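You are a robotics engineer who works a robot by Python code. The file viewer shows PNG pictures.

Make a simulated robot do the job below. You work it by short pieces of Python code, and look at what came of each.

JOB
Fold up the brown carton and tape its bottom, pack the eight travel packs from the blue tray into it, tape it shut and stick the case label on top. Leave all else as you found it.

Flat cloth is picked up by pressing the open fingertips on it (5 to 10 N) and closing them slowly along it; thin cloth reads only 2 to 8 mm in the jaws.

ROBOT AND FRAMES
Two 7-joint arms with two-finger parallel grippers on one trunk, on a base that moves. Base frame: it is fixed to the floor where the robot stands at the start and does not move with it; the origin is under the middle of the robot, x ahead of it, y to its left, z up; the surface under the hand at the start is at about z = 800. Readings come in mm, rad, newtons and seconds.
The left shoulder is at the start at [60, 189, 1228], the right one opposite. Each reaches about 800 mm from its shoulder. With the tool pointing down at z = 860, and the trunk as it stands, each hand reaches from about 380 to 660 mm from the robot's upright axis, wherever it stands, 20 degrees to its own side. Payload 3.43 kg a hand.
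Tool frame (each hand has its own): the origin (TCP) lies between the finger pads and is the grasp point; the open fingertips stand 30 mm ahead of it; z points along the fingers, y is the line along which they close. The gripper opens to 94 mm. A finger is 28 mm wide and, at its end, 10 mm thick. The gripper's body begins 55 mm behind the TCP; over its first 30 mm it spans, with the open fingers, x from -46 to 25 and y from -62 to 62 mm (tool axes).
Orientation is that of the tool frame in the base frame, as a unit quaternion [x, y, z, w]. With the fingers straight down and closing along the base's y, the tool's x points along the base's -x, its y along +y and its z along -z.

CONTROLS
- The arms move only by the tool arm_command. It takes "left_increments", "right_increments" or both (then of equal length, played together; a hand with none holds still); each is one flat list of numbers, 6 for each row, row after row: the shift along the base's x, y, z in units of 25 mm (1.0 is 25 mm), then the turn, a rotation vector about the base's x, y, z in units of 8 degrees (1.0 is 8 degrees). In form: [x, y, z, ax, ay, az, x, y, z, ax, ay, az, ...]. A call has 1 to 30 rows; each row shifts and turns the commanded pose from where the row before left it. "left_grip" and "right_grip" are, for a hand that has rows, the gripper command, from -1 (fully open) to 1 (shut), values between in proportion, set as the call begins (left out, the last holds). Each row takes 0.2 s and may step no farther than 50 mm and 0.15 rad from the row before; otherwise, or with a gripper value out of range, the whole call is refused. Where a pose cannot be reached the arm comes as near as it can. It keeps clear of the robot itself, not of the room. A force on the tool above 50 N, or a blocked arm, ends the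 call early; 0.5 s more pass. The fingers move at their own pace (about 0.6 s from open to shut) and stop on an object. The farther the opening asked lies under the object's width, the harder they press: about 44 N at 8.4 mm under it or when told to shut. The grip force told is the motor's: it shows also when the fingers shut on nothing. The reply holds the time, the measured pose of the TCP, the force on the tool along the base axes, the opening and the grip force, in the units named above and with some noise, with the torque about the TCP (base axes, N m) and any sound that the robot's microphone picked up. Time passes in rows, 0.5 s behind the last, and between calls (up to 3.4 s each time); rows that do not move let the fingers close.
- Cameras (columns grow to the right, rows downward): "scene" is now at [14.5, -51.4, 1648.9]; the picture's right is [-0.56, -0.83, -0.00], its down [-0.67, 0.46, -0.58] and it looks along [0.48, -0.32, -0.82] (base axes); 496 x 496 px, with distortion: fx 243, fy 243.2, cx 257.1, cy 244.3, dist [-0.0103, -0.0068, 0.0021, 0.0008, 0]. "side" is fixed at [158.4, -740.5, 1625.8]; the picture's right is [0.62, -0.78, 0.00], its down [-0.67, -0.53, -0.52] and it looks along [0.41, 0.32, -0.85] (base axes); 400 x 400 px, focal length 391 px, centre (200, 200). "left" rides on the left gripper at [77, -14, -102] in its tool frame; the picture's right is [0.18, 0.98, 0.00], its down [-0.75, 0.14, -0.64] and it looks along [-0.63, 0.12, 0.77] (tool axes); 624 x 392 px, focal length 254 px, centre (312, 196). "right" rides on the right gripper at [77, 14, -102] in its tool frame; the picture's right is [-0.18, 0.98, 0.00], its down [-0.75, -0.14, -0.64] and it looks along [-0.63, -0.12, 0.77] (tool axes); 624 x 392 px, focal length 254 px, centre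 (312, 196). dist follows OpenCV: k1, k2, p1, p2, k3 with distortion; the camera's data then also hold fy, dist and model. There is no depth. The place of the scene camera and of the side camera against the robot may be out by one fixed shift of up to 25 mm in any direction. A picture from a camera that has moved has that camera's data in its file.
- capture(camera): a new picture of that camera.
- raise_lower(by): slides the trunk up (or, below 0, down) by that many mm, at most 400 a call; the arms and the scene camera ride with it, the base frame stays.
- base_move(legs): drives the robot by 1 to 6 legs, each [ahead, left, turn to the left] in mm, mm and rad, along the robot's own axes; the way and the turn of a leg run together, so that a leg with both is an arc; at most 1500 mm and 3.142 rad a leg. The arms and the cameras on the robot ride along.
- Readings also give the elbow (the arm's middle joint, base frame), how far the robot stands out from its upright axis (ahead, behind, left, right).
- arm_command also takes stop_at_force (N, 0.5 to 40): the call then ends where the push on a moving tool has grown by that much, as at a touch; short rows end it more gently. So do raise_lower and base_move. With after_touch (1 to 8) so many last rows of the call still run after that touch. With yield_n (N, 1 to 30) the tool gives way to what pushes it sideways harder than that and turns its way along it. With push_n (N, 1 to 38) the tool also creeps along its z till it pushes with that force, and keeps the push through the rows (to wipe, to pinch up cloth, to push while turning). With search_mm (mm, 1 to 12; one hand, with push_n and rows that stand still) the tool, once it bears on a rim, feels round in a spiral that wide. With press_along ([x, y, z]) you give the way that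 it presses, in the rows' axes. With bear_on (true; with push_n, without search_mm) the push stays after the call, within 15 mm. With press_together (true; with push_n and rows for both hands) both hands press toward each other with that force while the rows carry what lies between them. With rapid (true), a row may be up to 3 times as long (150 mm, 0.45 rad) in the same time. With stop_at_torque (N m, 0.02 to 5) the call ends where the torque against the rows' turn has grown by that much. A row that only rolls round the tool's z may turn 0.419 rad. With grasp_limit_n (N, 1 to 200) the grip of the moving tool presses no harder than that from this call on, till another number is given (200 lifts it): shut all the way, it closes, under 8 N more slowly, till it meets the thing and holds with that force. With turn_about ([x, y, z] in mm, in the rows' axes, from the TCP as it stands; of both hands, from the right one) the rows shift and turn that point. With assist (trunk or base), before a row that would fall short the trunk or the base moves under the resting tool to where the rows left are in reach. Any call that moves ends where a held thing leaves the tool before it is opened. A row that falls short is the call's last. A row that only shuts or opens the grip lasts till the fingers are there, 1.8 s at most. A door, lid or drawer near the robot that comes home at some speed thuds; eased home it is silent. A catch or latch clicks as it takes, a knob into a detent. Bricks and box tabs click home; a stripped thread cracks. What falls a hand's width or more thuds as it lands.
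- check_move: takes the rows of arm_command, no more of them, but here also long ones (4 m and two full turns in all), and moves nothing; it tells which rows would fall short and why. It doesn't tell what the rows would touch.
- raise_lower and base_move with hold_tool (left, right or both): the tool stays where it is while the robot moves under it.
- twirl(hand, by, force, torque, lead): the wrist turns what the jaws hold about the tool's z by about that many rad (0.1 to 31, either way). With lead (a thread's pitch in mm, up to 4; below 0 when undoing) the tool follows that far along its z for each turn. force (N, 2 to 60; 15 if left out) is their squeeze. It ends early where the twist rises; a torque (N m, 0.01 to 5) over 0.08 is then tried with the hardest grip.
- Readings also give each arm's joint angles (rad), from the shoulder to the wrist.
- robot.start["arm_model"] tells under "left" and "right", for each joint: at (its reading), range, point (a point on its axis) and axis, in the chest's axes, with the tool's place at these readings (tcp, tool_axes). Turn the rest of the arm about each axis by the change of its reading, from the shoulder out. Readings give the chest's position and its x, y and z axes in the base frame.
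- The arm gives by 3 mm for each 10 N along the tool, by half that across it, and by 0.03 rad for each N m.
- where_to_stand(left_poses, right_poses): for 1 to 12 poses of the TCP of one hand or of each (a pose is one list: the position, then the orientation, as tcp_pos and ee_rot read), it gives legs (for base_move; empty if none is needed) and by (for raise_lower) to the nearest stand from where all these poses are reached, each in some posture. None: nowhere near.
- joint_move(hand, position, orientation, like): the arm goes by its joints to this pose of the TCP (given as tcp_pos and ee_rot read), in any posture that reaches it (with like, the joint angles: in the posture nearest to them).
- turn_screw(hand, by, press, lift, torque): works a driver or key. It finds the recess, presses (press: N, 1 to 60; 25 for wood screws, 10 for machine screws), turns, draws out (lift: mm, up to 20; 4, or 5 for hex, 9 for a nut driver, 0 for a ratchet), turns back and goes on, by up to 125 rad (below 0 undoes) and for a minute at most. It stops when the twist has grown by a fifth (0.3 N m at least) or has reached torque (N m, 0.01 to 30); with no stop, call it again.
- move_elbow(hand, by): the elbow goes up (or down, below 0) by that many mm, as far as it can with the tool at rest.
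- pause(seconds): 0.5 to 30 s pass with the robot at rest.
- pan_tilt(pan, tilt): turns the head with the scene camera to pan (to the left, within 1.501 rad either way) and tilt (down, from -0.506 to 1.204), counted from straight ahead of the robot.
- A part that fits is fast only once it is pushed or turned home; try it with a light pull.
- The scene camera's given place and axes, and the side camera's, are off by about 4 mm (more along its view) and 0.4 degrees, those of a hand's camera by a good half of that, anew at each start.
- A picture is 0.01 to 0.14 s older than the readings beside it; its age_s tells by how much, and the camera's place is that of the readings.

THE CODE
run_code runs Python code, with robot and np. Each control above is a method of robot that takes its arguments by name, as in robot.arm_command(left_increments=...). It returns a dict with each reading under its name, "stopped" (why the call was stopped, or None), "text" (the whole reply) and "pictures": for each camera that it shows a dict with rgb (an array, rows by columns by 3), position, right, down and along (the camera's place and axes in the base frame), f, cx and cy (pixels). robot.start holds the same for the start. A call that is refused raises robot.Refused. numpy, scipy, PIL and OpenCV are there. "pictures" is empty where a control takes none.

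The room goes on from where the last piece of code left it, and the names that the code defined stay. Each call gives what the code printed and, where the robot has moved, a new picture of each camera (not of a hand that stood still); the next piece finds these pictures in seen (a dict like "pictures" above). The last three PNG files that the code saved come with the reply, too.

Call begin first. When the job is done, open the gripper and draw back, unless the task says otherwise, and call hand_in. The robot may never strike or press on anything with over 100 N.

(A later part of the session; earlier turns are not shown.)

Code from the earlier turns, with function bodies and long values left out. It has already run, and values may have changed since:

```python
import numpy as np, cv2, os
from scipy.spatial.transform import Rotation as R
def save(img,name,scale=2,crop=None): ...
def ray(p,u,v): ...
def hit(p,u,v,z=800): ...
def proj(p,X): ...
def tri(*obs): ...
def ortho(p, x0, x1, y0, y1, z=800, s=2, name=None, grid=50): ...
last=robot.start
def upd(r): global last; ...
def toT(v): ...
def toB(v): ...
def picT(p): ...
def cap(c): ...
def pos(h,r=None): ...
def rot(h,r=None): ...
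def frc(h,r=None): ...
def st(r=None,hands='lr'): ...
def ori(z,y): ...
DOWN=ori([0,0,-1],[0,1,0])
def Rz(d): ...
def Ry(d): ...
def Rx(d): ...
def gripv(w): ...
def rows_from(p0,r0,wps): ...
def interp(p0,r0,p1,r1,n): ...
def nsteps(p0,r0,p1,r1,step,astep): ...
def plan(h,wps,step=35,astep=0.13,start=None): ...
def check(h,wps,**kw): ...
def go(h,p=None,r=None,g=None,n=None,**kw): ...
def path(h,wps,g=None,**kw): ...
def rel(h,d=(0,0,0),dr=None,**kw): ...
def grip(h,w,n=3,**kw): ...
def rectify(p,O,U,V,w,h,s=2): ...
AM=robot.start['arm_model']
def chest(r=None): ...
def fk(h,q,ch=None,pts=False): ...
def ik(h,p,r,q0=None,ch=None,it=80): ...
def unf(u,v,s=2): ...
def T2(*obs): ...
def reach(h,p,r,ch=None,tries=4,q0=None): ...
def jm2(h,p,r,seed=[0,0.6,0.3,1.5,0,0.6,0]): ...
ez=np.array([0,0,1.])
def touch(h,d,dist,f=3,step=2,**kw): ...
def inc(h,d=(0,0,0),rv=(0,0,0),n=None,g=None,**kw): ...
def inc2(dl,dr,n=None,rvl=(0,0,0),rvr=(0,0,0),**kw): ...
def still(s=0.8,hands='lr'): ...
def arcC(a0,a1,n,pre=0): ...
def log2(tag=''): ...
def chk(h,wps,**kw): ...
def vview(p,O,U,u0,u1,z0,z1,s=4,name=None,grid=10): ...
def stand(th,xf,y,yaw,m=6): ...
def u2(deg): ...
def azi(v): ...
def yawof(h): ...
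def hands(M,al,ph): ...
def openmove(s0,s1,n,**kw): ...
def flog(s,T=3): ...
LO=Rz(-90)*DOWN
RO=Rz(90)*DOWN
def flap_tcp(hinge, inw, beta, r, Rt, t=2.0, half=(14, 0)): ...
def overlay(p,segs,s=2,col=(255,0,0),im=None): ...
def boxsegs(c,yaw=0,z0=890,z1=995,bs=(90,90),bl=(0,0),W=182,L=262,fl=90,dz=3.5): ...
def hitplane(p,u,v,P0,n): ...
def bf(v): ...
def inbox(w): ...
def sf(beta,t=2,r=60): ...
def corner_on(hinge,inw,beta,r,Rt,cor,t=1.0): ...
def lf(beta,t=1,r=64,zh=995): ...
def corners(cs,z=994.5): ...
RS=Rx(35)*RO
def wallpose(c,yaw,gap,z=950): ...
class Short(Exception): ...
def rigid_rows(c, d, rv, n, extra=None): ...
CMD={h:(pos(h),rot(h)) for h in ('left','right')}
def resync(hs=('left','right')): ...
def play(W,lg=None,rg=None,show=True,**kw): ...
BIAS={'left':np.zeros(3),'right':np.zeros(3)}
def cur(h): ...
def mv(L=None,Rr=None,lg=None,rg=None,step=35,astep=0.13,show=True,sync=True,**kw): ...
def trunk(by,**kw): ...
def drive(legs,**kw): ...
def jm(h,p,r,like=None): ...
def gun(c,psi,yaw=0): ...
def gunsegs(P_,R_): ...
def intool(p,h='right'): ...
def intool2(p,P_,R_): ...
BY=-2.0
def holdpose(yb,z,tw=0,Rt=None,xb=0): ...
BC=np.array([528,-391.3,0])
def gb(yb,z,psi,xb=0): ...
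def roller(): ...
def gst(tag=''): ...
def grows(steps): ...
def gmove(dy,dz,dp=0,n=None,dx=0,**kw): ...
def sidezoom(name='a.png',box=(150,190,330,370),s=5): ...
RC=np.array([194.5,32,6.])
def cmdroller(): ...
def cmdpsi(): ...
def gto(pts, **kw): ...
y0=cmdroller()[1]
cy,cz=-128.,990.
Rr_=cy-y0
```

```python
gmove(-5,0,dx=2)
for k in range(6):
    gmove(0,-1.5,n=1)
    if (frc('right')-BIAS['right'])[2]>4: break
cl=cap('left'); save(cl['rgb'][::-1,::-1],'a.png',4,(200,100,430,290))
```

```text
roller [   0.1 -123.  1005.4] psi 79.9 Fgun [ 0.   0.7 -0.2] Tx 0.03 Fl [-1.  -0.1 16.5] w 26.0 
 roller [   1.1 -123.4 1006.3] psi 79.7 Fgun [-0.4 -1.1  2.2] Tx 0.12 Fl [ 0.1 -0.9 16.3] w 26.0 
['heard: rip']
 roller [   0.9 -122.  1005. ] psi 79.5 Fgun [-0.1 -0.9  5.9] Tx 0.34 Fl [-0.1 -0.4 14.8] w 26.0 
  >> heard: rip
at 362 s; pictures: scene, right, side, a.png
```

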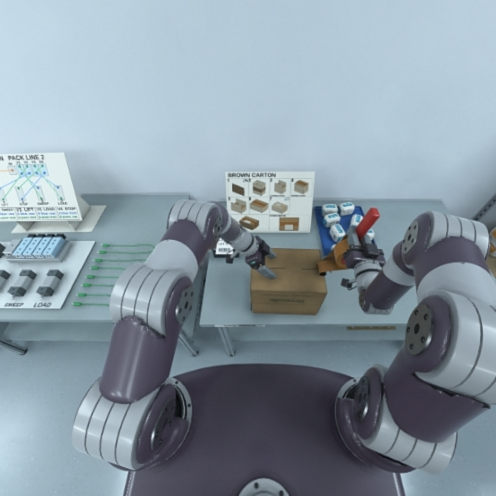

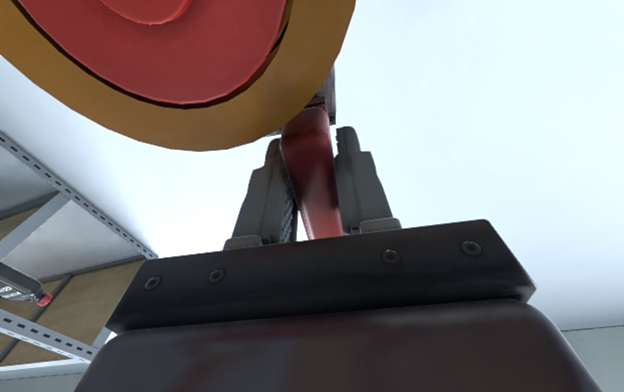

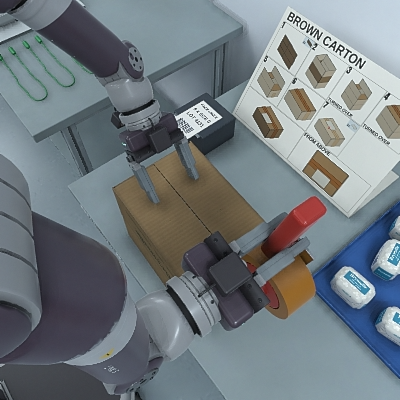

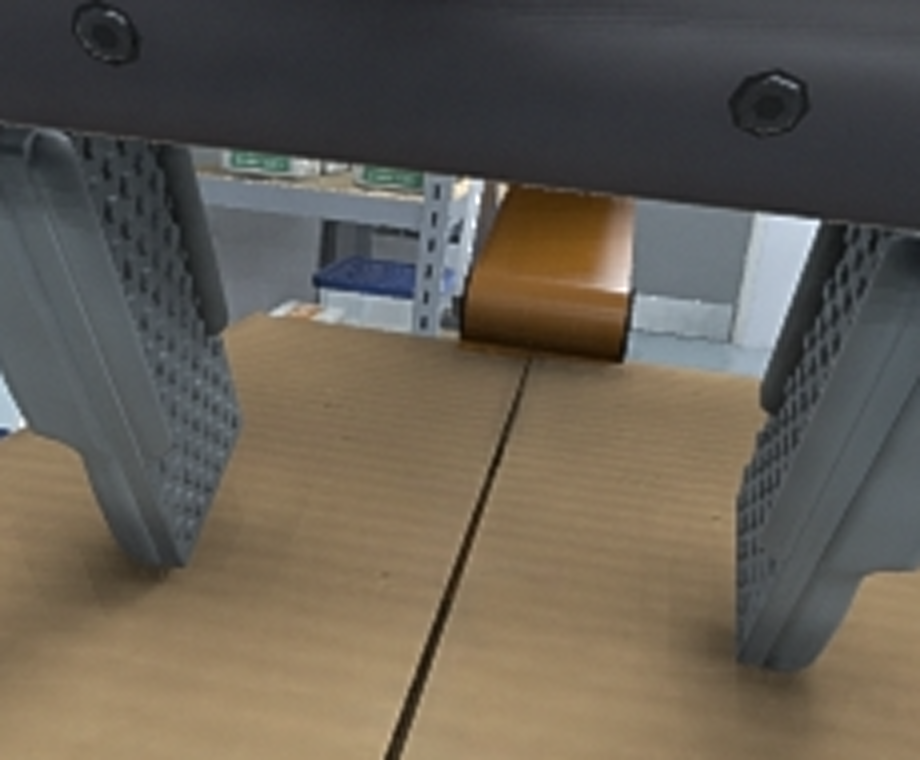

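```python
def gfix(target=6,axis=2,sign=1):
    f=(Rz(-BY).apply(frc('right')-BIAS['right']))[axis]*sign
    return float(np.clip((f-target)*0.3,-1.5,1.5))
gmove(30,0,dx=1.5)
for k in range(4):
    gmove(28,gfix(),dx=0.5)
sidezoom('a.png',(100,130,330,350),4)
```

```text
['heard: rip']
 roller [   3.3  -91.7 1006. ] psi 79.1 Fgun [ 0.3 -0.7  7.4] Tx 0.39 Fl [ 0.  -1.  15.8] w 26.0 
  >> heard: rip
['heard: rip']
 roller [   3.9  -64.9 1005.4] psi 79.6 Fgun [ 0.7 -0.5  3.7] Tx 0.21 Fl [-0.9 -0.8 16.1] w 26.0 
  >> heard: rip
['heard: rip']
 roller [   3.   -35.  1004.2] psi 79.5 Fgun [ 0.5 -1.3  6.1] Tx 0.30 Fl [-0.7 -1.9 15.6] w 26.0 
  >> heard: rip
['heard: rip']
 roller [   2.9   -8.7 1005.1] psi 79.5 Fgun [-0.1 -0.5  7.2] Tx 0.37 Fl [-0.  -0.7 15.9] w 26.0 
  >> heard: rip
['heard: rip']
 roller [   3.6   21.2 1004.5] psi 79.4 Fgun [ 0.  -0.4  6.1] Tx 0.38 Fl [-0.5 -1.1 16. ] w 26.0 
  >> heard: rip
at 370 s; pictures: scene, right, side, a.png
```

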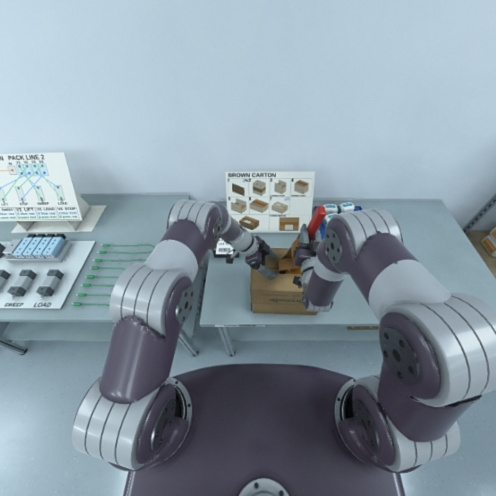

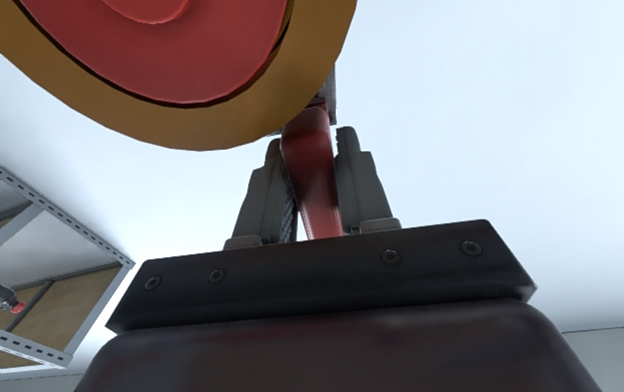

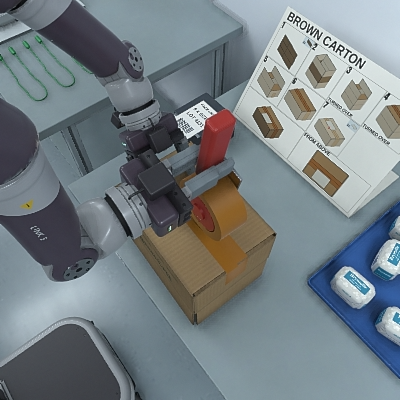

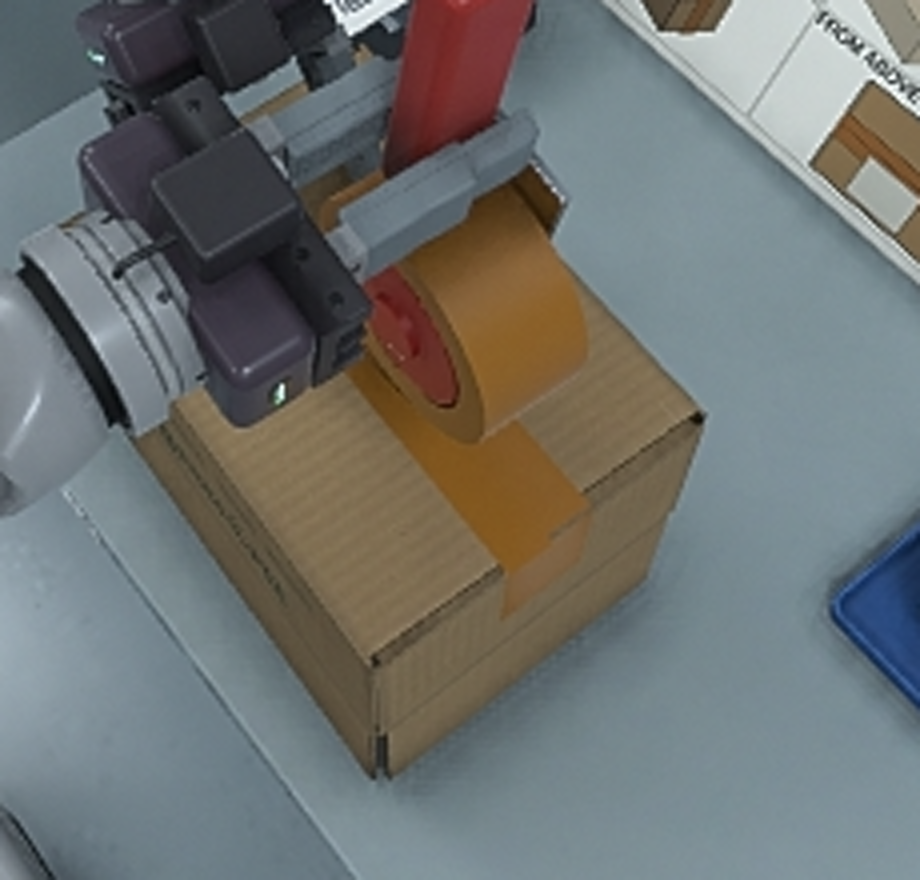

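```python
resync(['left'])
inc('left',[0,0,6],n=4); gst()
inc('left',[0,5,12],n=4); gst()
cl=cap('left'); save(cl['rgb'][::-1,::-1],'a.png',1.6)
```

```text
l p [ 531.4 -320.2 1026.3] z [-0.02 -0.58 -0.81] y [ 1.   -0.03 -0.  ] F [-0.1  0.8  0.5] T [-0.01 -0.    0.02] w 77.9 g 0.0
  >> heard: rip
 roller [   3.3   22.2 1004.6] psi 79.2 Fgun [ 0.1 -0.9  8. ] Tx 0.44 Fl [-0.1  0.8  0.5] w 26.0 
  >> heard: rip
l p [ 530.9 -316.7 1037.3] z [-0.02 -0.58 -0.81] y [ 1.   -0.03 -0.  ] F [ 0.  -0.5 -0.4] T [ 0.03  0.05 -0.02] w 77.9 g 0.0
 roller [   3.2   22.3 1004.7] psi 79.1 Fgun [ 0.3 -1.1  7.1] Tx 0.43 Fl [ 0.  -0.5 -0.4] w 26.0
at 373 s; pictures: scene, left, side, a.png
```

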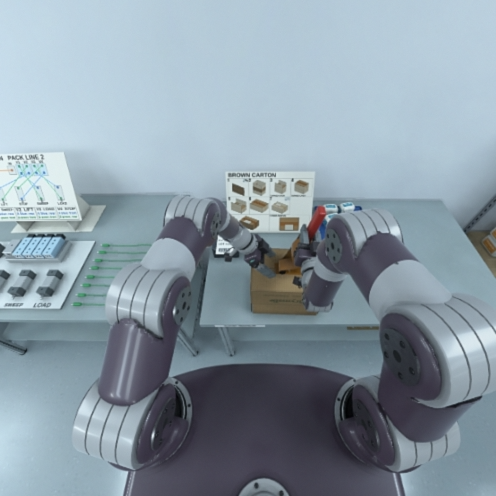

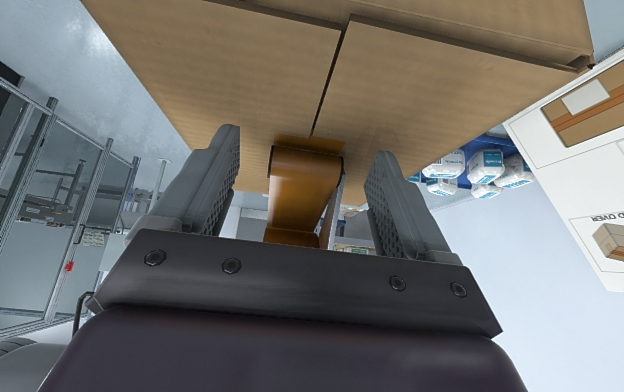

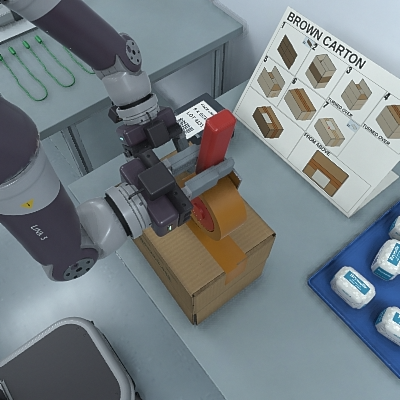

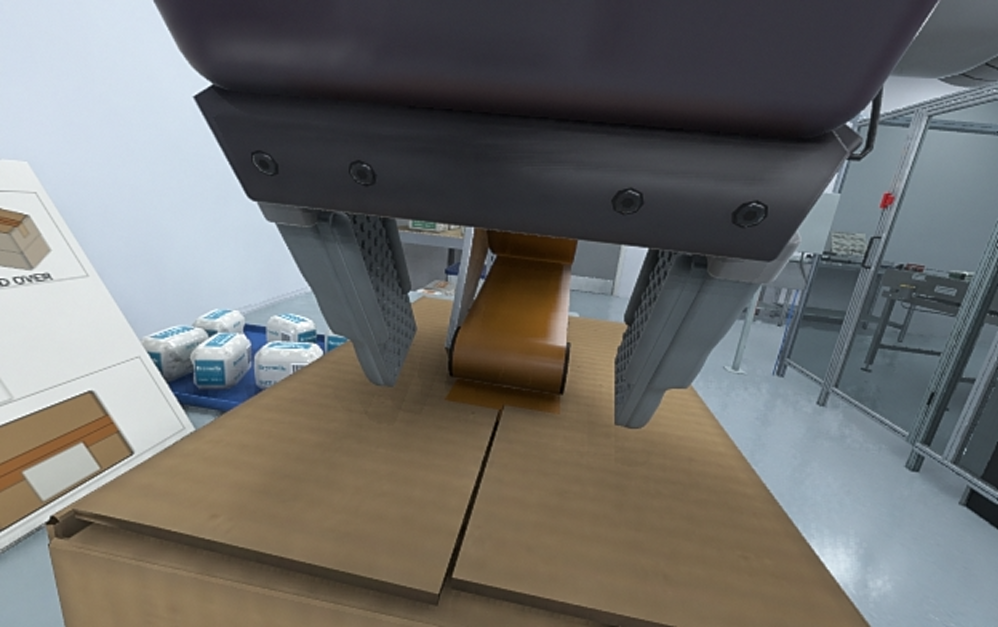

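```python
path('left',[([530,-230,1060],None),([530,-120,1050],Rx(-35)*LO)],g=94)
for k in range(4):
    gmove(25,gfix())
cl=cap('left'); save(cl['rgb'][::-1,::-1],'a.png',1.6)
print(last['left_joint angles'],last['right_joint angles'],toT(last['left_elbow']),toT(last['right_elbow']))
```

```text
l p [ 528.3 -121.2 1047.7] z [-0.   -0.57 -0.82] y [ 1. -0. -0.] F [ 0.2 -0.5  1. ] T [ 0.02 -0.05  0.03] w 93.8 g 0.0
['heard: rip']
 roller [   1.4   46.  1005.7] psi 79.6 Fgun [ 0.1 -1.5  4.7] Tx 0.23 Fl [-0.1  0.2  0.9] w 26.0 
  >> heard: rip
['heard: rip']
 roller [   4.2   71.5 1004.1] psi 79.3 Fgun [ 0.6 -0.8  7. ] Tx 0.37 Fl [ 1.   0.6 -0.5] w 26.0 
  >> heard: rip
['heard: rip']
 roller [   4.4   97.5 1005.8] psi 79.5 Fgun [ 0.  -0.8  6.6] Tx 0.37 Fl [ 0.6  0.  -0.8] w 26.0 
  >> heard: rip
['heard: rip']
 roller [   6.1  120.7 1004.6] psi 79.5 Fgun [-0.6 -1.2  7.9] Tx 0.46 Fl [1.1 0.5 0.1] w 26.0 
  >> heard: rip
[0.215, 0.948, 0.424, 1.208, 0.801, 0.89, -2.41] [-0.545, 0.408, 1.114, 1.492, 0.588, -1.464, 0.119] [ 357.05  -39.05 1427.1 ] [ 266.64 -367.01 1455.  ]
at 382 s; pictures: scene, right, left, side, a.png
```

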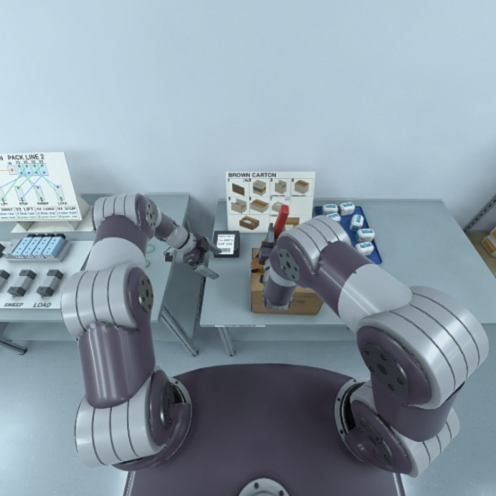

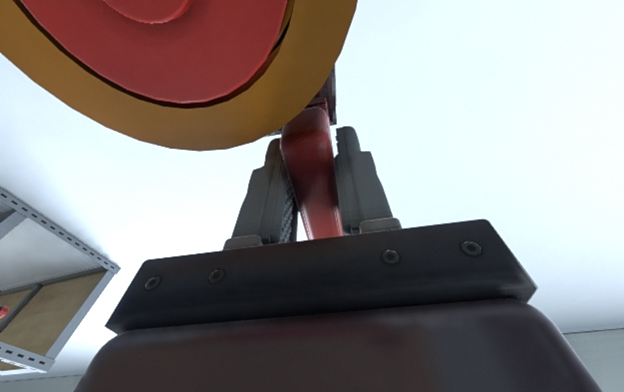

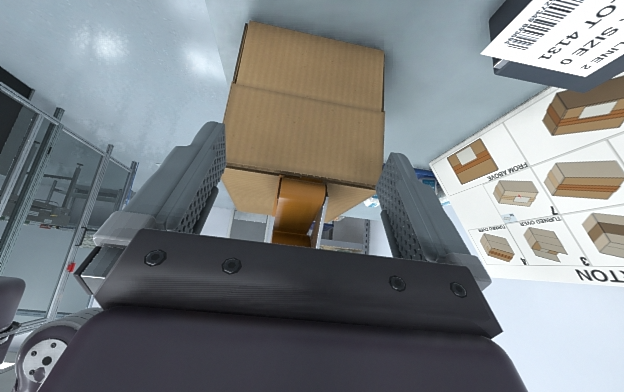

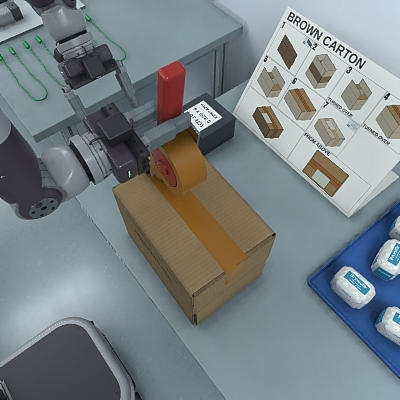

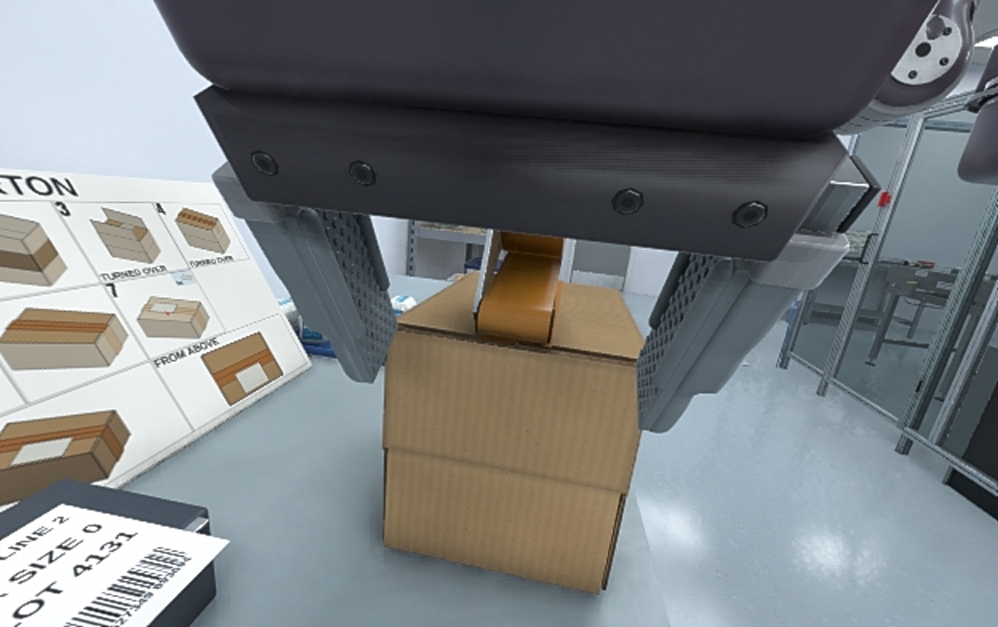

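```python
def segd(a,b,c,d):
    A=np.linspace(a,b,15);B=np.linspace(c,d,15)
    return np.sqrt(((A[:,None]-B[None])**2).sum(-1)).min()
def caps(h,q,ch=None,withgun=False):
    p,r,Ps,As=fk(h,q,ch,True); T=lambda v:p+r.apply(v)
    C=[('up1',Ps[1],Ps[2],65),('up2',Ps[2],Ps[3],62),('fore',Ps[3],Ps[4],55),('fore2',Ps[4],Ps[5],45),('wrist',Ps[5],T([0,0,-110]),45),
       ('body',T([-10,-35,-85]),T([-10,35,-85]),42),('cam',T([77,0,-102]),T([60,0,-130]),32),('f1',T([0,45,-55]),T([0,50,20]),16),('f2',T([0,-45,-55]),T([0,-50,20]),16)]
    if withgun:
        C=C[:-2]+[('fing',T([0,0,-55]),T([0,0,20]),30),('handle',T([30,0,6]),T([-85,0,6]),22),('roll',T(RC+[-105,-60,0]),T(RC+[-105,-60,1]),62),('nose',T(RC),T(RC+[-60,-20,0]),30)]
    return C
def clear(ql,qr,ch=None,withgun=True):
    return min((round(segd(a[1],a[2],b[1],b[2])-a[3]-b[3]),a[0],b[0]) for a in caps('left',ql,ch) for b in caps('right',qr,ch,withgun))
def clearnow(withgun=True): return clear(last['left_joint angles'],last['right_joint angles'],None,withgun)
print('now',clearnow())
gmove(0,1.0,n=1)
w=[([530,-60,1120],Rx(-25)*LO),([540,0,1250],Ry(-20)*DOWN)]
if chk('left',w): path('left',w)
print(clearnow())
ch=(np.array([15,-293,1410.]),np.eye(3))
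for (yb,z,psi) in ((122,1005,150),(143,985,160),(143,940,165),(143,940,120),(143,940,100)):
    qr,e,a=ik('right',*gb(yb,z,psi),last['right_joint angles'],ch)
    out=[]
    for p,r_ in (([540,0,1340],Ry(-20)*DOWN),([560,-200,1290],Rz(45)*Ry(-10)*DOWN),([535,-420,1240],RO),([527,-420,1025],RO)):
        ql,e2,a2=ik('left',p,r_,[0,0.6,0.3,1.5,0,0.6,0],ch); out.append((round(e2+300*a2),clear(ql,qr,ch)))
    print(yb,z,psi,round(e+300*a),out)
```

```text
now (99, 'f1', 'nose')
 roller [   4.8  122.6 1003.2] psi 79.5 Fgun [ 0.7 -0.1  8.4] Tx 0.38 Fl [0.2 0.1 0.2] w 26.0 
every row is in reach
l p [ 540.4    1.6 1249.7] z [ 0.34  0.   -0.94] y [-0.  1.  0.] F [-0.6  0.2 -0.3] T [0.   0.   0.02] w 93.8 g 0.0
(182, 'up1', 'up2')
122 1005 150 0 [(0, (93, 'up1', 'up2')), (0, (79, 'up1', 'up2')), (35, (-6, 'up1', 'up2')), (0, (-85, 'up2', 'up2'))]
143 985 160 0 [(0, (117, 'up1', 'up2')), (0, (115, 'f1', 'roll')), (35, (61, 'up1', 'up2')), (0, (-4, 'up2', 'up2'))]
143 940 165 41 [(0, (171, 'up1', 'up2')), (0, (148, 'f1', 'roll')), (35, (136, 'up1', 'up2')), (0, (74, 'up2', 'up2'))]
143 940 120 0 [(0, (113, 'f2', 'handle')), (0, (39, 'f1', 'handle')), (35, (-1, 'up2', 'up2')), (0, (-92, 'up2', 'up2'))]
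143 940 100 0 [(0, (141, 'up1', 'up2')), (0, (43, 'f2', 'handle')), (35, (1, 'up2', 'up2')), (0, (-89, 'up2', 'fore'))]
at 387 s; pictures: scene, left, side
```

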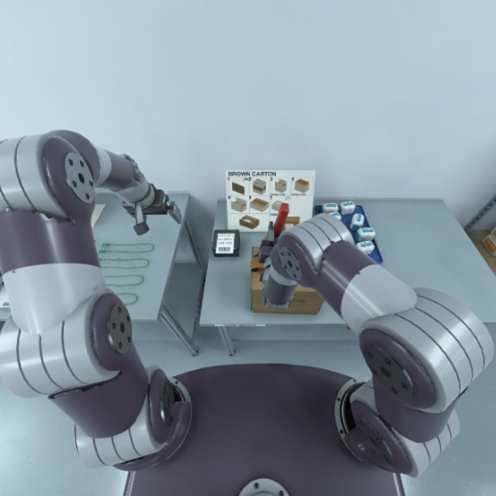

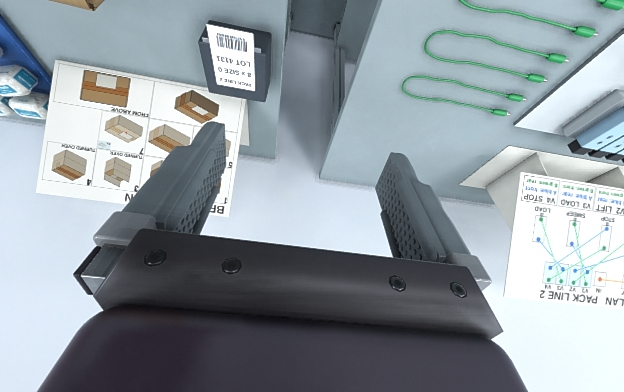

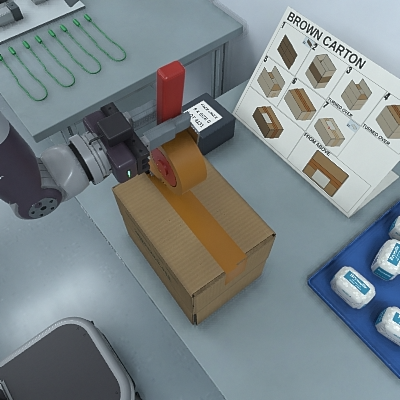

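```python
_M={h:dict(P=np.array(AM[h]['point']),A=np.array(AM[h]['axis'])/np.linalg.norm(AM[h]['axis'],axis=1)[:,None],at=np.array(AM[h]['at']),rg=np.array(AM[h]['range']),tcp=np.array(AM[h]['tcp']),T=np.array(AM[h]['tool_axes']).T) for h in AM}
for h in _M:
    _M[h]['K']=[np.array([[0,-a[2],a[1]],[a[2],0,-a[0]],[-a[1],a[0],0]]) for a in _M[h]['A']]; _M[h]['K2']=[k@k for k in _M[h]['K']]
E3=np.eye(3)
def fkm(h,q,ch):
    m=_M[h]; Rm=ch[1]; t=ch[0]; Ps=np.empty((7,3));As=np.empty((7,3)); d=q-m['at']; s=np.sin(d);c=1-np.cos(d)
    for i in range(7):
        p=m['P'][i]; w=Rm@p+t; Ps[i]=w;As[i]=Rm@m['A'][i]
        Rm=Rm@(E3+s[i]*m['K'][i]+c[i]*m['K2'][i]); t=w-Rm@p
    return Rm@m['tcp']+t,Rm@m['T'],Ps,As
def ik(h,p,r,q0=None,ch=None,it=40):
    ch=ch if ch is not None else chest(); rg=_M[h]['rg']; q=np.array(q0 if q0 is not None else last[h+'_joint angles'],float); Mt=r.as_matrix(); p=np.array(p,float)
    for k in range(it):
        P_,M_,Ps,As=fkm(h,q,ch)
        e=np.r_[(p-P_)/300,cv2.Rodrigues(Mt@M_.T)[0].ravel()]
        if e@e<2e-6: break
        J=np.vstack([np.cross(As,P_-Ps).T/300,As.T]); free=np.ones(7,bool)
        for _ in range(3):
            Jf=J*free; dq=Jf.T@np.linalg.solve(Jf@Jf.T+1e-3*np.eye(6),e)
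            bad=((q<=rg[:,0]+0.021)&(dq<0))|((q>=rg[:,1]-0.021)&(dq>0))
            if not (bad&free).any(): break
            free&=~bad
        q=np.clip(q+dq*min(1,0.3/(np.abs(dq).max()+1e-9)),rg[:,0]+0.02,rg[:,1]-0.02)
    return q,np.linalg.norm(e[:3])*300,np.linalg.norm(e[3:])
def spheres(h,q,ch,withgun=False,wid=0):
    p,M_,Ps,As=fkm(h,np.array(q,float),ch); T=lambda v:p+M_@np.array(v,float); f=wid/2+7
    C=[('up1',Ps[1],Ps[2],65),('up2',Ps[2],Ps[3],62),('fore',Ps[3],Ps[4],55),('fore2',Ps[4],Ps[5],45),('wrist',Ps[5],T([0,0,-110]),45),
       ('body',T([-10,-35,-85]),T([-10,35,-85]),42),('cam',T([77,0,-102]),T([60,0,-130]),32),('f1',T([0,f,-55]),T([0,f,20]),15),('f2',T([0,-f,-55]),T([0,-f,20]),15)]
    if withgun: C+=[('handle',T([30,0,6]),T([-85,0,6]),22),('nose',T(RC),T(RC+[-60,-20,0]),30)]+[('roll',T(RC+[-105+24*np.cos(a),-60+24*np.sin(a),0]),T(RC+[-105-24*np.cos(a),-60-24*np.sin(a),0]),34) for a in (0,1.05,2.1)]
    X=np.vstack([np.linspace(c[1],c[2],6) for c in C]); return X,np.repeat([c[3] for c in C],6),np.repeat([c[0] for c in C],6)
def clear(ql,qr,ch=None,withgun=True,wl=0):
    ch=ch if ch is not None else chest()
    A,ra,na=spheres('left',ql,ch,False,wl);B,rb,nb=spheres('right',qr,ch,withgun,26)
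    D=np.sqrt(((A[:,None]-B[None])**2).sum(-1))-ra[:,None]-rb[None]; i,j=np.unravel_index(D.argmin(),D.shape)
    return round(D[i,j]),str(na[i]),str(nb[j])
def clearnow(withgun=True): return clear(last['left_joint angles'],last['right_joint angles'],None,withgun,last['left_width'])
import time; t0=time.time(); rng=np.random.default_rng(0); res=[]
GPs=[gb(*x) for x in ((125,1005,120),(143,985,150),(143,940,150),(143,935,105))]
while time.time()-t0<100:
    bx,by,hd,bz=rng.uniform(-40,90),rng.uniform(-350,50),rng.uniform(-40,15),rng.uniform(1200,1415)
    if bx+max(235*np.cos(np.radians(hd))+280*abs(np.sin(np.radians(hd))),0)>365: continue
    ch=(np.array([bx,by,bz]),Rz(hd).as_matrix())
    qs=[];ok=True
    for g in GPs:
        q,e,a=ik('right',*g,last['right_joint angles'],ch)
        if e+300*a>2: ok=False;break
        qs.append(q)
    if not ok: continue
    for k in range(10):
        xb,yb=rng.uniform(20,78),rng.uniform(-60,110); tx,ty,ro=rng.uniform(-50,15),rng.uniform(-20,20),rng.uniform(-180,180)
        Rt=Rx(tx)*Ry(ty)*Rz(ro)*DOWN; p=bf([xb,yb,1000])-Rt.apply([0,0,30])
        ql,e,a=ik('left',p,Rt,[0,0.9,0.3,1.3,0,0.6,np.radians(ro)*0.9],ch)
        if e+300*a>2: continue
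        res.append((min(clear(ql,q,ch) for q in qs),np.round([bx,by,hd,bz,xb,yb,tx,ty,ro])))
res.sort(key=lambda x:-x[0][0]); print(len(res))
for x in res[:12]: print(x)
```

```text
2523
((-12, 'up2', 'fore'), array([   3., -195.,  -32., 1410.,   51.,  -32.,  -15.,   -6.,  132.]))
((-13, 'body', 'roll'), array([  62., -299.,   -9., 1371.,   78.,  103.,  -30.,    9.,  -86.]))
((-15, 'cam', 'roll'), array([  -6., -209.,  -37., 1348.,   75.,   -6.,  -19.,  -17.,  -24.]))
((-15, 'body', 'roll'), array([   5., -188.,  -28., 1415.,   56.,   12.,  -24.,    8.,  -94.]))
((-16, 'body', 'roll'), array([   1., -194.,  -27., 1386.,   62.,    9.,  -15.,  -11.,  150.]))
((-16, 'body', 'roll'), array([   6., -143.,  -34., 1347.,   60.,   63.,  -21.,   14.,  -69.]))
((-17, 'cam', 'roll'), array([  -2., -243.,  -23., 1348.,   60.,   75.,  -19.,   11.,   43.]))
((-17, 'up2', 'fore'), array([ -33.,  -90.,  -35., 1294.,   33.,  -36.,  -29.,  -15.,  -40.]))
((-17, 'up2', 'fore'), array([ -23., -203.,  -35., 1346.,   66.,   11.,   -9.,   -7.,   29.]))
((-17, 'body', 'roll'), array([  -5., -180.,  -38., 1400.,   39.,   17.,  -23.,   15.,  122.]))
((-17, 'body', 'roll'), array([   4., -190.,  -35., 1377.,   30.,   56.,    9.,   -1.,  122.]))
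((-19, 'up2', 'fore'), array([ -23., -203.,  -35., 1346.,   57.,   39.,    3.,  -13., -118.]))
at 387 s; pictures: none, as the robot has not moved
```

```python
def gunframe(c,psi,yaw=None):
    yaw=BY if yaw is None else yaw; s=np.radians(psi)
    u=Rz(yaw).apply([0,-np.cos(s),np.sin(s)]); v=Rz(yaw).apply([0,-np.sin(s),-np.cos(s)]); w=Rz(yaw).apply([1,0,0])
    return np.array(c,float),u,v,w
def leftgun(yb,z,psi,U=262,side=-1,xb=3):
    c,u,v,w=gunframe(bf([xb,yb,z]),psi)
    x=side*w; zz=-u
    return c+u*U+v*32,R.from_matrix(np.stack([x,np.cross(zz,x),zz],1))
seeds=[[0,0.9,0.3,1.3,0.5,0.6,0],[0,0.7,0.5,1.3,-2.0,-1.2,1.5],[0,0.7,0.5,1.3,2.0,-1.2,-1.5],[0,0.7,0.5,1.3,-2.0,-1.2,-1.5],[0,0.7,0.5,1.3,2.0,-1.2,1.5]]
def margin(h,q):
    rg=_M[h]['rg']; return np.minimum(q-rg[:,0],rg[:,1]-q)[[0,4,5,6]].min()
t0=time.time(); res=[]
while time.time()-t0<60:
    bx,by,bz=rng.uniform(-20,110),rng.uniform(-300,50),rng.uniform(1280,1415); ph=rng.choice([125,140,150]); side=rng.choice([-1,1])
    ch=(np.array([bx,by,bz]),E3)
    qr,e,a=ik('right',*gb(122,1005,ph),last['right_joint angles'],ch)
    if e+300*a>2: continue
    qh,e,a=ik('right',*inbox((np.array([0,-65,994])-RS.apply([14,0,30]),RS)),[0,0.9,0.3,1.3,-0.5,0.6,-1.5],ch)
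    if e+300*a>2: continue
    for si,sd in enumerate(seeds):
        q,e,a=ik('left',*leftgun(122,1005,ph,side=side),sd,ch)
        if e+300*a>2: continue
        cl_=clear(q,qr,ch,False,40); m=margin('left',q); q1=q; ok=True
        for x in ((122,1005,140),(143,985,145),(143,940,145),(143,935,125),(143,935,100)):
            q,e,a=ik('left',*leftgun(*x,side=side),q,ch); m=min(m,margin('left',q))
            if e+300*a>2: ok=False;break
        if ok: res.append((round(m,2),cl_,np.round([bx,by,bz,ph,side,si]),q1.round(1),q.round(1)))
res.sort(key=lambda x:-x[0]); print(len(res))
for x in res[:14]: print(x)
```

```text
36
(np.float64(0.07), (18, 'f1', 'f2'), array([ 103., -250., 1414.,  125.,    1.,    3.]), array([ 0.1,  0.4,  0.5,  1.7, -2.3, -0.8, -0.8]), array([-0.4,  0.6,  0.3,  1.7, -2.8, -0.5,  0. ]))
(np.float64(0.04), (18, 'f2', 'f1'), array([  92., -238., 1407.,  150.,    1.,    3.]), array([ 0.4,  0.9,  0.5,  1.3, -2.2, -1.3, -1.2]), array([-0.4,  0.6,  0.3,  1.7, -2.8, -0.5,  0.1]))
(np.float64(0.03), (18, 'f1', 'f2'), array([ 103., -250., 1414.,  125.,    1.,    1.]), array([ 0.1,  0.3,  0.9,  1.4, -2.3, -0.9, -0.7]), array([-0.4,  0.4,  0.7,  1.5, -2.8, -0.6,  0.1]))
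(np.float64(0.03), (18, 'f2', 'f1'), array([ 100., -283., 1384.,  150.,    1.,    3.]), array([ 0.5,  0.9,  0.5,  1.3, -2.3, -1.3, -1.1]), array([-0.3,  0.5,  0.4,  1.7, -2.8, -0.6, -0. ]))
(np.float64(0.03), (18, 'f1', 'f2'), array([  83., -244., 1406.,  140.,    1.,    3.]), array([ 0.3,  0.7,  0.5,  1.4, -2.2, -1.1, -1. ]), array([-0.4,  0.6,  0.3,  1.6, -2.8, -0.6,  0.1]))
(np.float64(0.03), (18, 'f1', 'f2'), array([ 100., -251., 1382.,  125.,    1.,    3.]), array([ 0.1,  0.4,  0.5,  1.7, -2.3, -0.9, -0.7]), array([-0.4,  0.5,  0.3,  1.7, -2.8, -0.6,  0.1]))
(np.float64(0.02), (18, 'f1', 'f2'), array([  85., -286., 1368.,  125.,    1.,    1.]), array([ 0.2,  0.3,  0.8,  1.4, -2.4, -1. , -0.7]), array([-0.3,  0.6,  0. ,  1.8, -2.8, -0.6, -0. ]))
(np.float64(0.02), (18, 'f1', 'f2'), array([  85., -286., 1368.,  125.,    1.,    3.]), array([ 0.2,  0.4,  0.4,  1.6, -2.4, -1. , -0.7]), array([-0.3,  0.6,  0. ,  1.8, -2.8, -0.6, -0. ]))
(np.float64(0.02), (18, 'f1', 'f2'), array([  90., -291., 1374.,  150.,    1.,    1.]), array([ 0.5,  0.8,  0.8,  1. , -2.3, -1.4, -1. ]), array([-0.2,  0.5,  0.3,  1.7, -2.8, -0.6, -0. ]))
(np.float64(0.02), (18, 'f1', 'f2'), array([  90., -291., 1374.,  150.,    1.,    3.]), array([ 0.5,  0.9,  0.4,  1.3, -2.3, -1.4, -1.1]), array([-0.2,  0.5,  0.3,  1.7, -2.8, -0.6, -0. ]))
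(np.float64(0.02), (18, 'f1', 'f2'), array([  71., -255., 1394.,  125.,    1.,    1.]), array([ 0.1,  0.3,  0.8,  1.3, -2.4, -1. , -0.6]), array([-0.3,  0.7,  0.1,  1.7, -2.8, -0.6,  0. ]))
(np.float64(0.02), (18, 'f1', 'f2'), array([  71., -255., 1394.,  125.,    1.,    3.]), array([ 0.1,  0.5,  0.4,  1.6, -2.3, -0.9, -0.7]), array([-0.3,  0.7,  0.1,  1.7, -2.8, -0.6,  0. ]))
(np.float64(0.02), (18, 'f1', 'f2'), array([  71., -252., 1383.,  125.,    1.,    1.]), array([ 0.1,  0.3,  0.8,  1.3, -2.4, -1. , -0.6]), array([-0.3,  0.8, -0.2,  1.9, -2.8, -0.6,  0. ]))
(np.float64(0.02), (18, 'f1', 'f2'), array([  71., -252., 1383.,  125.,    1.,    3.]), array([ 0.1,  0.5,  0.4,  1.6, -2.4, -0.9, -0.7]), array([-0.3,  0.8, -0.2,  1.9, -2.8, -0.6,  0. ]))
at 387 s; pictures: none, as the robot has not moved
```

```python
def leftgun(yb,z,psi,U=266,gam=40,side=1,xb=3,W=0):
    c,u,v,w=gunframe(bf([xb,yb,z]),psi); g=np.radians(gam)
    zz=w*np.cos(g)-u*np.sin(g); x=side*(u*np.cos(g)+w*np.sin(g))
    return c+u*U+v*32+w*W,R.from_matrix(np.stack([x,np.cross(zz,x),zz],1))
seeds=[[0,0.6,0.8,1.3,0.5,-1.0,0],[0,0.6,0.8,1.3,-0.8,-1.0,-1.5],[0,0.6,0.8,1.3,-0.8,-1.0,1.5],[0,0.9,0.3,1.3,1.5,0.6,-1.5],[0,0.9,0.3,1.3,1.5,0.6,1.5]]
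t0=time.time(); res=[]
while time.time()-t0<60:
    bx,by,bz=rng.uniform(-20,110),rng.uniform(-330,-100),rng.uniform(1250,1415); ph=rng.choice([110,125,140,150]); side=rng.choice([-1,1]); gam=rng.uniform(25,70)
    ch=(np.array([bx,by,bz]),E3)
    qr,e,a=ik('right',*gb(122,1005,ph),last['right_joint angles'],ch)
    if e+300*a>2: continue
    qh,e,a=ik('right',*inbox((np.array([0,-65,994])-RS.apply([14,0,30]),RS)),[0,0.9,0.3,1.3,-0.5,0.6,-1.5],ch)
    if e+300*a>2: continue
    for si,sd in enumerate(seeds):
        q,e,a=ik('left',*leftgun(122,1005,ph,side=side,gam=gam),sd,ch)
        if e+300*a>2: continue
        cl_=clear(q,qr,ch,False,40); m=min(margin('left',q),abs(q[5])); q1=q; ok=cl_[0]>5
        for x in ((122,1005,140),(143,985,145),(143,940,145),(143,935,125),(143,935,100)):
            if not ok: break
            q,e,a=ik('left',*leftgun(*x,side=side,gam=gam),q,ch); m=min(m,margin('left',q),abs(q[5]))
            if e+300*a>2: ok=False;break
        if ok: res.append((round(float(m),2),cl_,np.round([bx,by,bz,ph,side,gam,si]),q1.round(1),q.round(1)))
res.sort(key=lambda x:-x[0]); print(len(res))
for x in res[:14]: print(*x)
```

```text
610
0.78 (7, 'cam', 'wrist') [ 101. -288. 1401.  140.   -1.   42.    1.] [ 0.5  0.5  0.7  2.  -1.1 -1.1  1. ] [-0.4  0.3  0.7  2.1  0.3 -0.8  0.2]
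0.72 (6, 'cam', 'wrist') [  71. -306. 1399.  150.   -1.   42.    1.] [ 0.6  0.8  0.6  1.7 -1.3 -1.2  1.2] [-0.3  0.3  0.7  2.   0.2 -0.7  0.2]
0.69 (7, 'cam', 'body') [ 107. -305. 1365.  140.   -1.   43.    1.] [ 0.5  0.4  0.6  2.1 -1.2 -1.1  1.1] [-0.4  0.1  0.7  2.2  0.2 -0.7  0.2]
0.66 (7, 'cam', 'wrist') [ 101. -288. 1401.  140.   -1.   42.    0.] [ 0.5  0.3  1.   1.8 -1.2 -1.1  1.1] [-0.4  0.   1.1  1.8  0.3 -0.7  0.2]
0.64 (11, 'cam', 'body') [  89. -221. 1415.  125.   -1.   45.    1.] [-0.1  0.2  0.8  2.  -0.5 -0.9  0.8] [-0.6  0.4  0.7  1.9  0.5 -0.6  0.1]
0.62 (7, 'cam', 'wrist') [ 101. -288. 1401.  140.   -1.   42.    2.] [ 0.5  0.3  1.1  1.7 -1.2 -1.1  1.1] [-0.4 -0.   1.2  1.8  0.3 -0.6  0.1]
0.59 (6, 'cam', 'wrist') [  71. -306. 1399.  150.   -1.   42.    0.] [ 0.6  0.6  0.9  1.5 -1.4 -1.2  1.3] [-0.3  0.   1.1  1.7  0.2 -0.6  0.2]
0.58 (11, 'cam', 'body') [  89. -221. 1415.  125.   -1.   45.    0.] [-0.1  0.1  1.   1.9 -0.5 -0.8  0.9] [-0.6  0.2  0.9  1.7  0.6 -0.6  0.1]
0.57 (7, 'cam', 'wrist') [  40. -316. 1408.  110.   -1.   42.    1.] [-0.1  0.2  0.7  1.9 -0.3 -0.6  0.6] [-0.3  0.3  0.8  1.8  0.1 -0.6  0.2]
0.56 (7, 'cam', 'body') [ 107. -305. 1365.  140.   -1.   43.    0.] [ 0.5  0.2  0.9  1.9 -1.3 -1.1  1.2] [-0.4 -0.1  1.1  1.9  0.3 -0.6  0.1]
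0.55 (11, 'cam', 'body') [  89. -221. 1415.  125.   -1.   45.    2.] [-0.1  0.   1.1  1.8 -0.5 -0.8  0.9] [-0.6  0.2  1.   1.6  0.6 -0.5  0. ]
0.54 (6, 'cam', 'wrist') [  71. -306. 1399.  150.   -1.   42.    2.] [ 0.6  0.6  1.   1.4 -1.4 -1.2  1.3] [-0.3 -0.   1.2  1.6  0.2 -0.5  0.1]
0.52 (7, 'cam', 'wrist') [  40. -316. 1408.  110.   -1.   42.    0.] [-0.1  0.1  0.9  1.8 -0.4 -0.5  0.6] [-0.3  0.2  1.   1.7  0.1 -0.6  0.2]
0.52 (9, 'cam', 'body') [  81. -160. 1362.  125.   -1.   44.    1.] [-0.3  0.1  0.7  2.  -0.3 -0.7  0.9] [-0.8  0.4  0.5  1.8  0.9 -0.5 -0.2]
at 387 s; pictures: none, as the robot has not moved
```

```python
for (bx,by,bz) in ((70,-293,1400),(70,-230,1400),(15,-293,1400)):
  ch=(np.array([bx,by,bz],float),E3)
  for ph in (125,140):
    qr,e,a=ik('right',*gb(122,1005,ph),last['right_joint angles'],ch)
    for gam in (35,45,55):
        for sd in ([0,0.6,0.8,1.5,-0.8,-1.0,-2.0],):
            q,e,a=ik('left',*leftgun(122,1005,ph,side=1,gam=gam),sd,ch); e0=e+300*a
            cl_=clear(q,qr,ch,False,40); q1=q
            for x in ((122,1005,140),(143,985,145),(143,940,145),(143,935,125),(143,935,100)):
                q,e,a=ik('left',*leftgun(*x,side=1,gam=gam),q,ch); e0=max(e0,e+300*a)
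            print(bx,by,bz,ph,gam,round(e0),cl_,q1.round(1),q.round(1))
```

```text
70 -293 1400 125 35 0 (20, 'body', 'body') [ 0.1  0.1  1.   1.9 -0.6 -1.  -2.4] [-0.4  0.2  1.   1.8  0.3 -0.8 -3. ]
70 -293 1400 125 45 0 (28, 'f1', 'f2') [ 0.2  0.2  0.8  1.9 -0.9 -0.8 -2.1] [-0.4  0.1  1.   1.8  0.2 -0.5 -3. ]
70 -293 1400 125 55 0 (25, 'f1', 'f2') [ 0.2  0.2  0.7  1.9 -1.2 -0.7 -1.8] [-0.3  0.   1.1  1.6  0.1 -0.2 -2.9]
70 -293 1400 140 35 0 (20, 'body', 'body') [ 0.4  0.4  0.9  1.7 -1.  -1.2 -2.1] [-0.4  0.2  1.   1.8  0.3 -0.8 -3. ]
70 -293 1400 140 45 0 (28, 'f1', 'f2') [ 0.5  0.4  0.8  1.7 -1.2 -1.  -2. ] [-0.4  0.1  1.   1.8  0.2 -0.5 -3. ]
70 -293 1400 140 55 0 (26, 'f1', 'f2') [ 0.5  0.5  0.7  1.7 -1.5 -1.  -1.7] [-0.3 -0.   1.2  1.5  0.2 -0.2 -3. ]
70 -230 1400 125 35 0 (20, 'body', 'body') [-0.1  0.1  1.   1.9 -0.3 -0.9 -2.4] [-0.6  0.5  0.6  2.   0.5 -0.9 -3. ]
70 -230 1400 125 45 0 (28, 'f2', 'f1') [-0.1  0.1  0.9  1.9 -0.6 -0.8 -2.2] [-0.6  0.6  0.2  2.1  0.4 -0.7 -3. ]
70 -230 1400 125 55 1 (26, 'f1', 'f2') [-0.   0.2  0.7  1.9 -1.  -0.6 -1.9] [-0.5  0.8 -0.2  2.3  0.3 -0.4 -3. ]
70 -230 1400 140 35 0 (20, 'body', 'body') [ 0.2  0.4  1.   1.8 -0.7 -1.2 -2.2] [-0.6  0.5  0.6  2.   0.5 -0.9 -3. ]
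70 -230 1400 140 45 0 (28, 'f1', 'f2') [ 0.3  0.4  0.9  1.8 -1.  -1.  -2. ] [-0.6  0.6  0.2  2.1  0.4 -0.7 -3. ]
70 -230 1400 140 55 1 (26, 'f1', 'f2') [ 0.3  0.4  0.8  1.7 -1.3 -0.9 -1.8] [-0.5  0.8 -0.2  2.3  0.3 -0.4 -3. ]
15 -293 1400 125 35 0 (20, 'body', 'body') [ 0.1  0.3  0.9  1.8 -0.6 -0.9 -2.3] [-0.3  0.4  0.7  1.8  0.2 -0.8 -3. ]
15 -293 1400 125 45 1 (28, 'f1', 'f2') [ 0.1  0.3  0.7  1.7 -0.9 -0.7 -2. ] [-0.3  0.3  0.9  1.6  0.2 -0.4 -3. ]
15 -293 1400 125 55 0 (26, 'f1', 'f2') [ 0.2  0.4  0.6  1.7 -1.3 -0.6 -1.7] [-0.3  0.1  1.2  1.2 -0.3 -0.  -2.6]
15 -293 1400 140 35 0 (20, 'body', 'body') [ 0.4  0.5  0.8  1.6 -0.9 -1.1 -2. ] [-0.3  0.4  0.7  1.8  0.2 -0.8 -3. ]
15 -293 1400 140 45 1 (28, 'f2', 'f1') [ 0.4  0.6  0.7  1.6 -1.2 -1.  -1.8] [-0.3  0.3  0.9  1.6  0.2 -0.4 -3. ]
15 -293 1400 140 55 0 (26, 'f1', 'f2') [ 0.4  0.6  0.6  1.5 -1.5 -0.9 -1.6] [-0.3  0.1  1.2  1.2 -0.4 -0.  -2.4]
at 387 s; pictures: none, as the robot has not moved
```

```python
gmove(0,4,n=2)
trunk(80,hold_tool='right'); gst()
GAM=42
pl,rl=leftgun(122,1007,140,side=1,gam=GAM)
pre=pl-150*rl.as_matrix()[:,2]+np.array([0,60,20]); print(pl,pre)
q,e,a=ik('left',pre,rl,[0.5,0.5,0.7,1.6,-1.2,-1.0,-1.9]); print(q,e,a,clear(q,last['right_joint angles']))
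jm('left',pre,rl,q)
```

```text
roller [   3.7  116.1 1007. ] psi 80.1 Fgun [-0.  -0.3  0. ] Tx 0.03 Fl [-0.7  1.1  0.2] w 26.0 
l p [ 541.2   -0.4 1328.1] z [ 0.34  0.   -0.94] y [0. 1. 0.] F [-0.4 -0.1  0.1] T [0.03 0.03 0.01] w 93.8 g 0.1
r p [ 528.4 -340.  1192.9] z [ 1.   -0.04 -0.01] y [0.04 0.98 0.17] F [-0.   0.6 -4.5] T [0.03 0.04 0.01] w 26.0 g 44.0
chest [  15. -291. 1407.]
 roller [   3.7  116.6 1006.9] psi 80.0 Fgun [-0.1  0.6 -0.5] Tx 0.03 Fl [-0.4 -0.1  0.1] w 26.0 
[ 541.65  -86.39 1202.49] [ 432.93   54.34 1287.01]
[ 0.9   0.36  0.63  1.78 -1.72 -1.15 -1.71] 0.06675600555425865 9.091801092910265e-05 (204, 'up1', 'up2')
l p [ 432.6   54.7 1287.5] z [ 0.72 -0.54 -0.43] y [-0.02 -0.64  0.77] F [-0.2 -0.1 -0.2] T [-0.02 -0.01  0.02] w 93.8 g 0.2
[0.904, 0.342, 0.66, 1.752, -1.726, -1.152, -1.7]
at 393 s; pictures: scene, right, left, side
```

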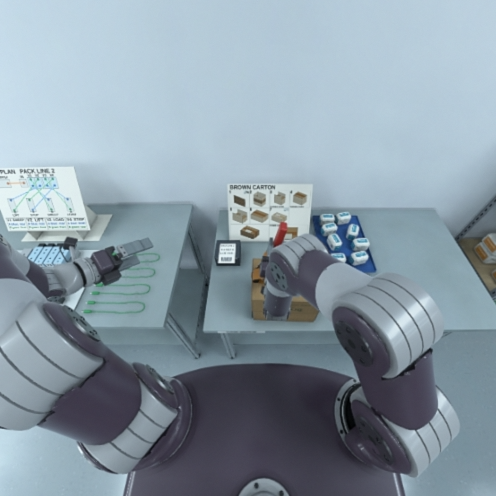

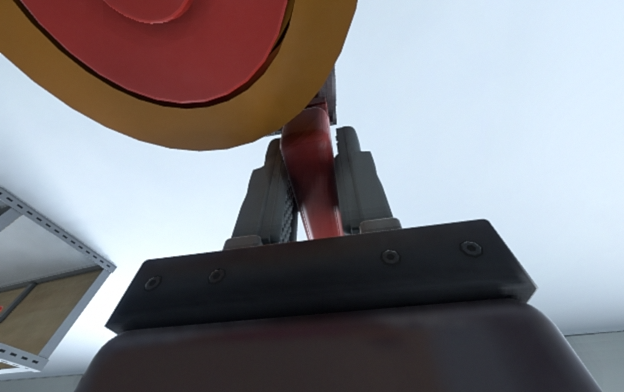

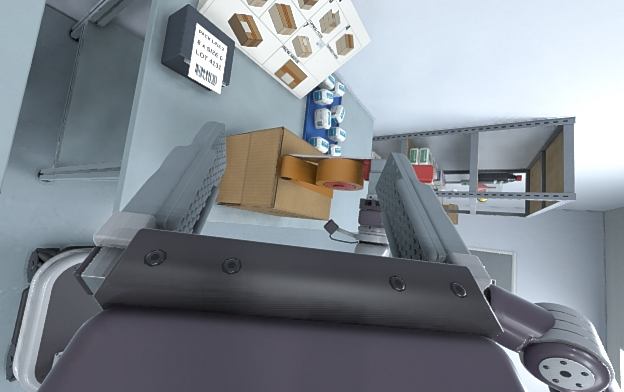

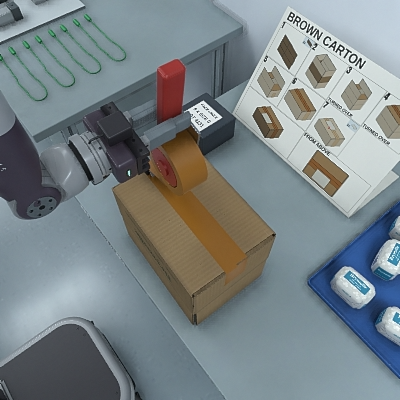

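```python
def gto(pts,xb=3,**kw):
    c=cmdroller(); cu=np.array([c[1],c[2],cmdpsi()]); steps=[]; dx=xb-c[0]
    for p in pts:
        p=np.array(p,float); d=p-cu; n=max(1,int(np.ceil(np.hypot(d[0],d[1])/6)),int(np.ceil(abs(d[2])/4)))
        steps+=[tuple(d/n)]*n; cu=p
    steps=[s+(dx/len(steps),) for s in steps]
    r=play({'right':grows(steps+[(0,0,0)]*2)},show=False,**kw); gst(); return r
for ps in (100,120,140):
    gto([(120,1008.5,ps)])
    if np.linalg.norm(frc('right')-BIAS['right'])>6: break
print(clearnow())
def handle_pose(U=266,gam=GAM):
    P_,R_=pos('right'),rot('right'); M_=R_.as_matrix(); u=-M_[:,0];w=M_[:,2]; g=np.radians(gam)
    zz=w*np.cos(g)-u*np.sin(g); x=u*np.cos(g)+w*np.sin(g)
    return P_+u*(U-RC[0])+w*6,R.from_matrix(np.stack([x,np.cross(zz,x),zz],1))
pl,rl=handle_pose()
path('left',[(pl-140*rl.as_matrix()[:,2],rl),(pl-75*rl.as_matrix()[:,2],rl)],g=64,step=20)
print(clearnow())
cl=cap('left')
P_,R_=pos('right'),rot('right')
hs=[(P_+R_.apply([30,a,6+b]),P_+R_.apply([-98,a,6+b])) for a in (-10,10) for b in (-16,16)]
save(overlay(cl,gunsegs(P_,R_)+hs)[:560,200:1100],'a.png',1.2)
```

```text
roller [   2.8  122.2 1009.4] psi 99.8 Fgun [-0.2  0.3 -0.1] Tx 0.14 Fl [-0.4 -0.5  0.2] w 26.0 
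 roller [   4.5  120.  1010.1] psi 119.9 Fgun [-0.6  0.5  0.4] Tx 0.25 Fl [-0.5  0.7 -0.4] w 26.0 
 roller [   1.4  120.7 1008. ] psi 139.8 Fgun [-0.1 -0.  -0.1] Tx 0.31 Fl [0.4 0.9 0.5] w 26.0 
(98, 'up1', 'up2')
l p [ 487.   -48.2 1235.4] z [ 0.73 -0.53 -0.44] y [-0.01 -0.65  0.76] F [ 0.  -0.1  0. ] T [0.01 0.01 0.02] w 63.6 g 0.1
(23, 'f1', 'handle')
at 401 s; pictures: scene, right, left, side, a.png
```

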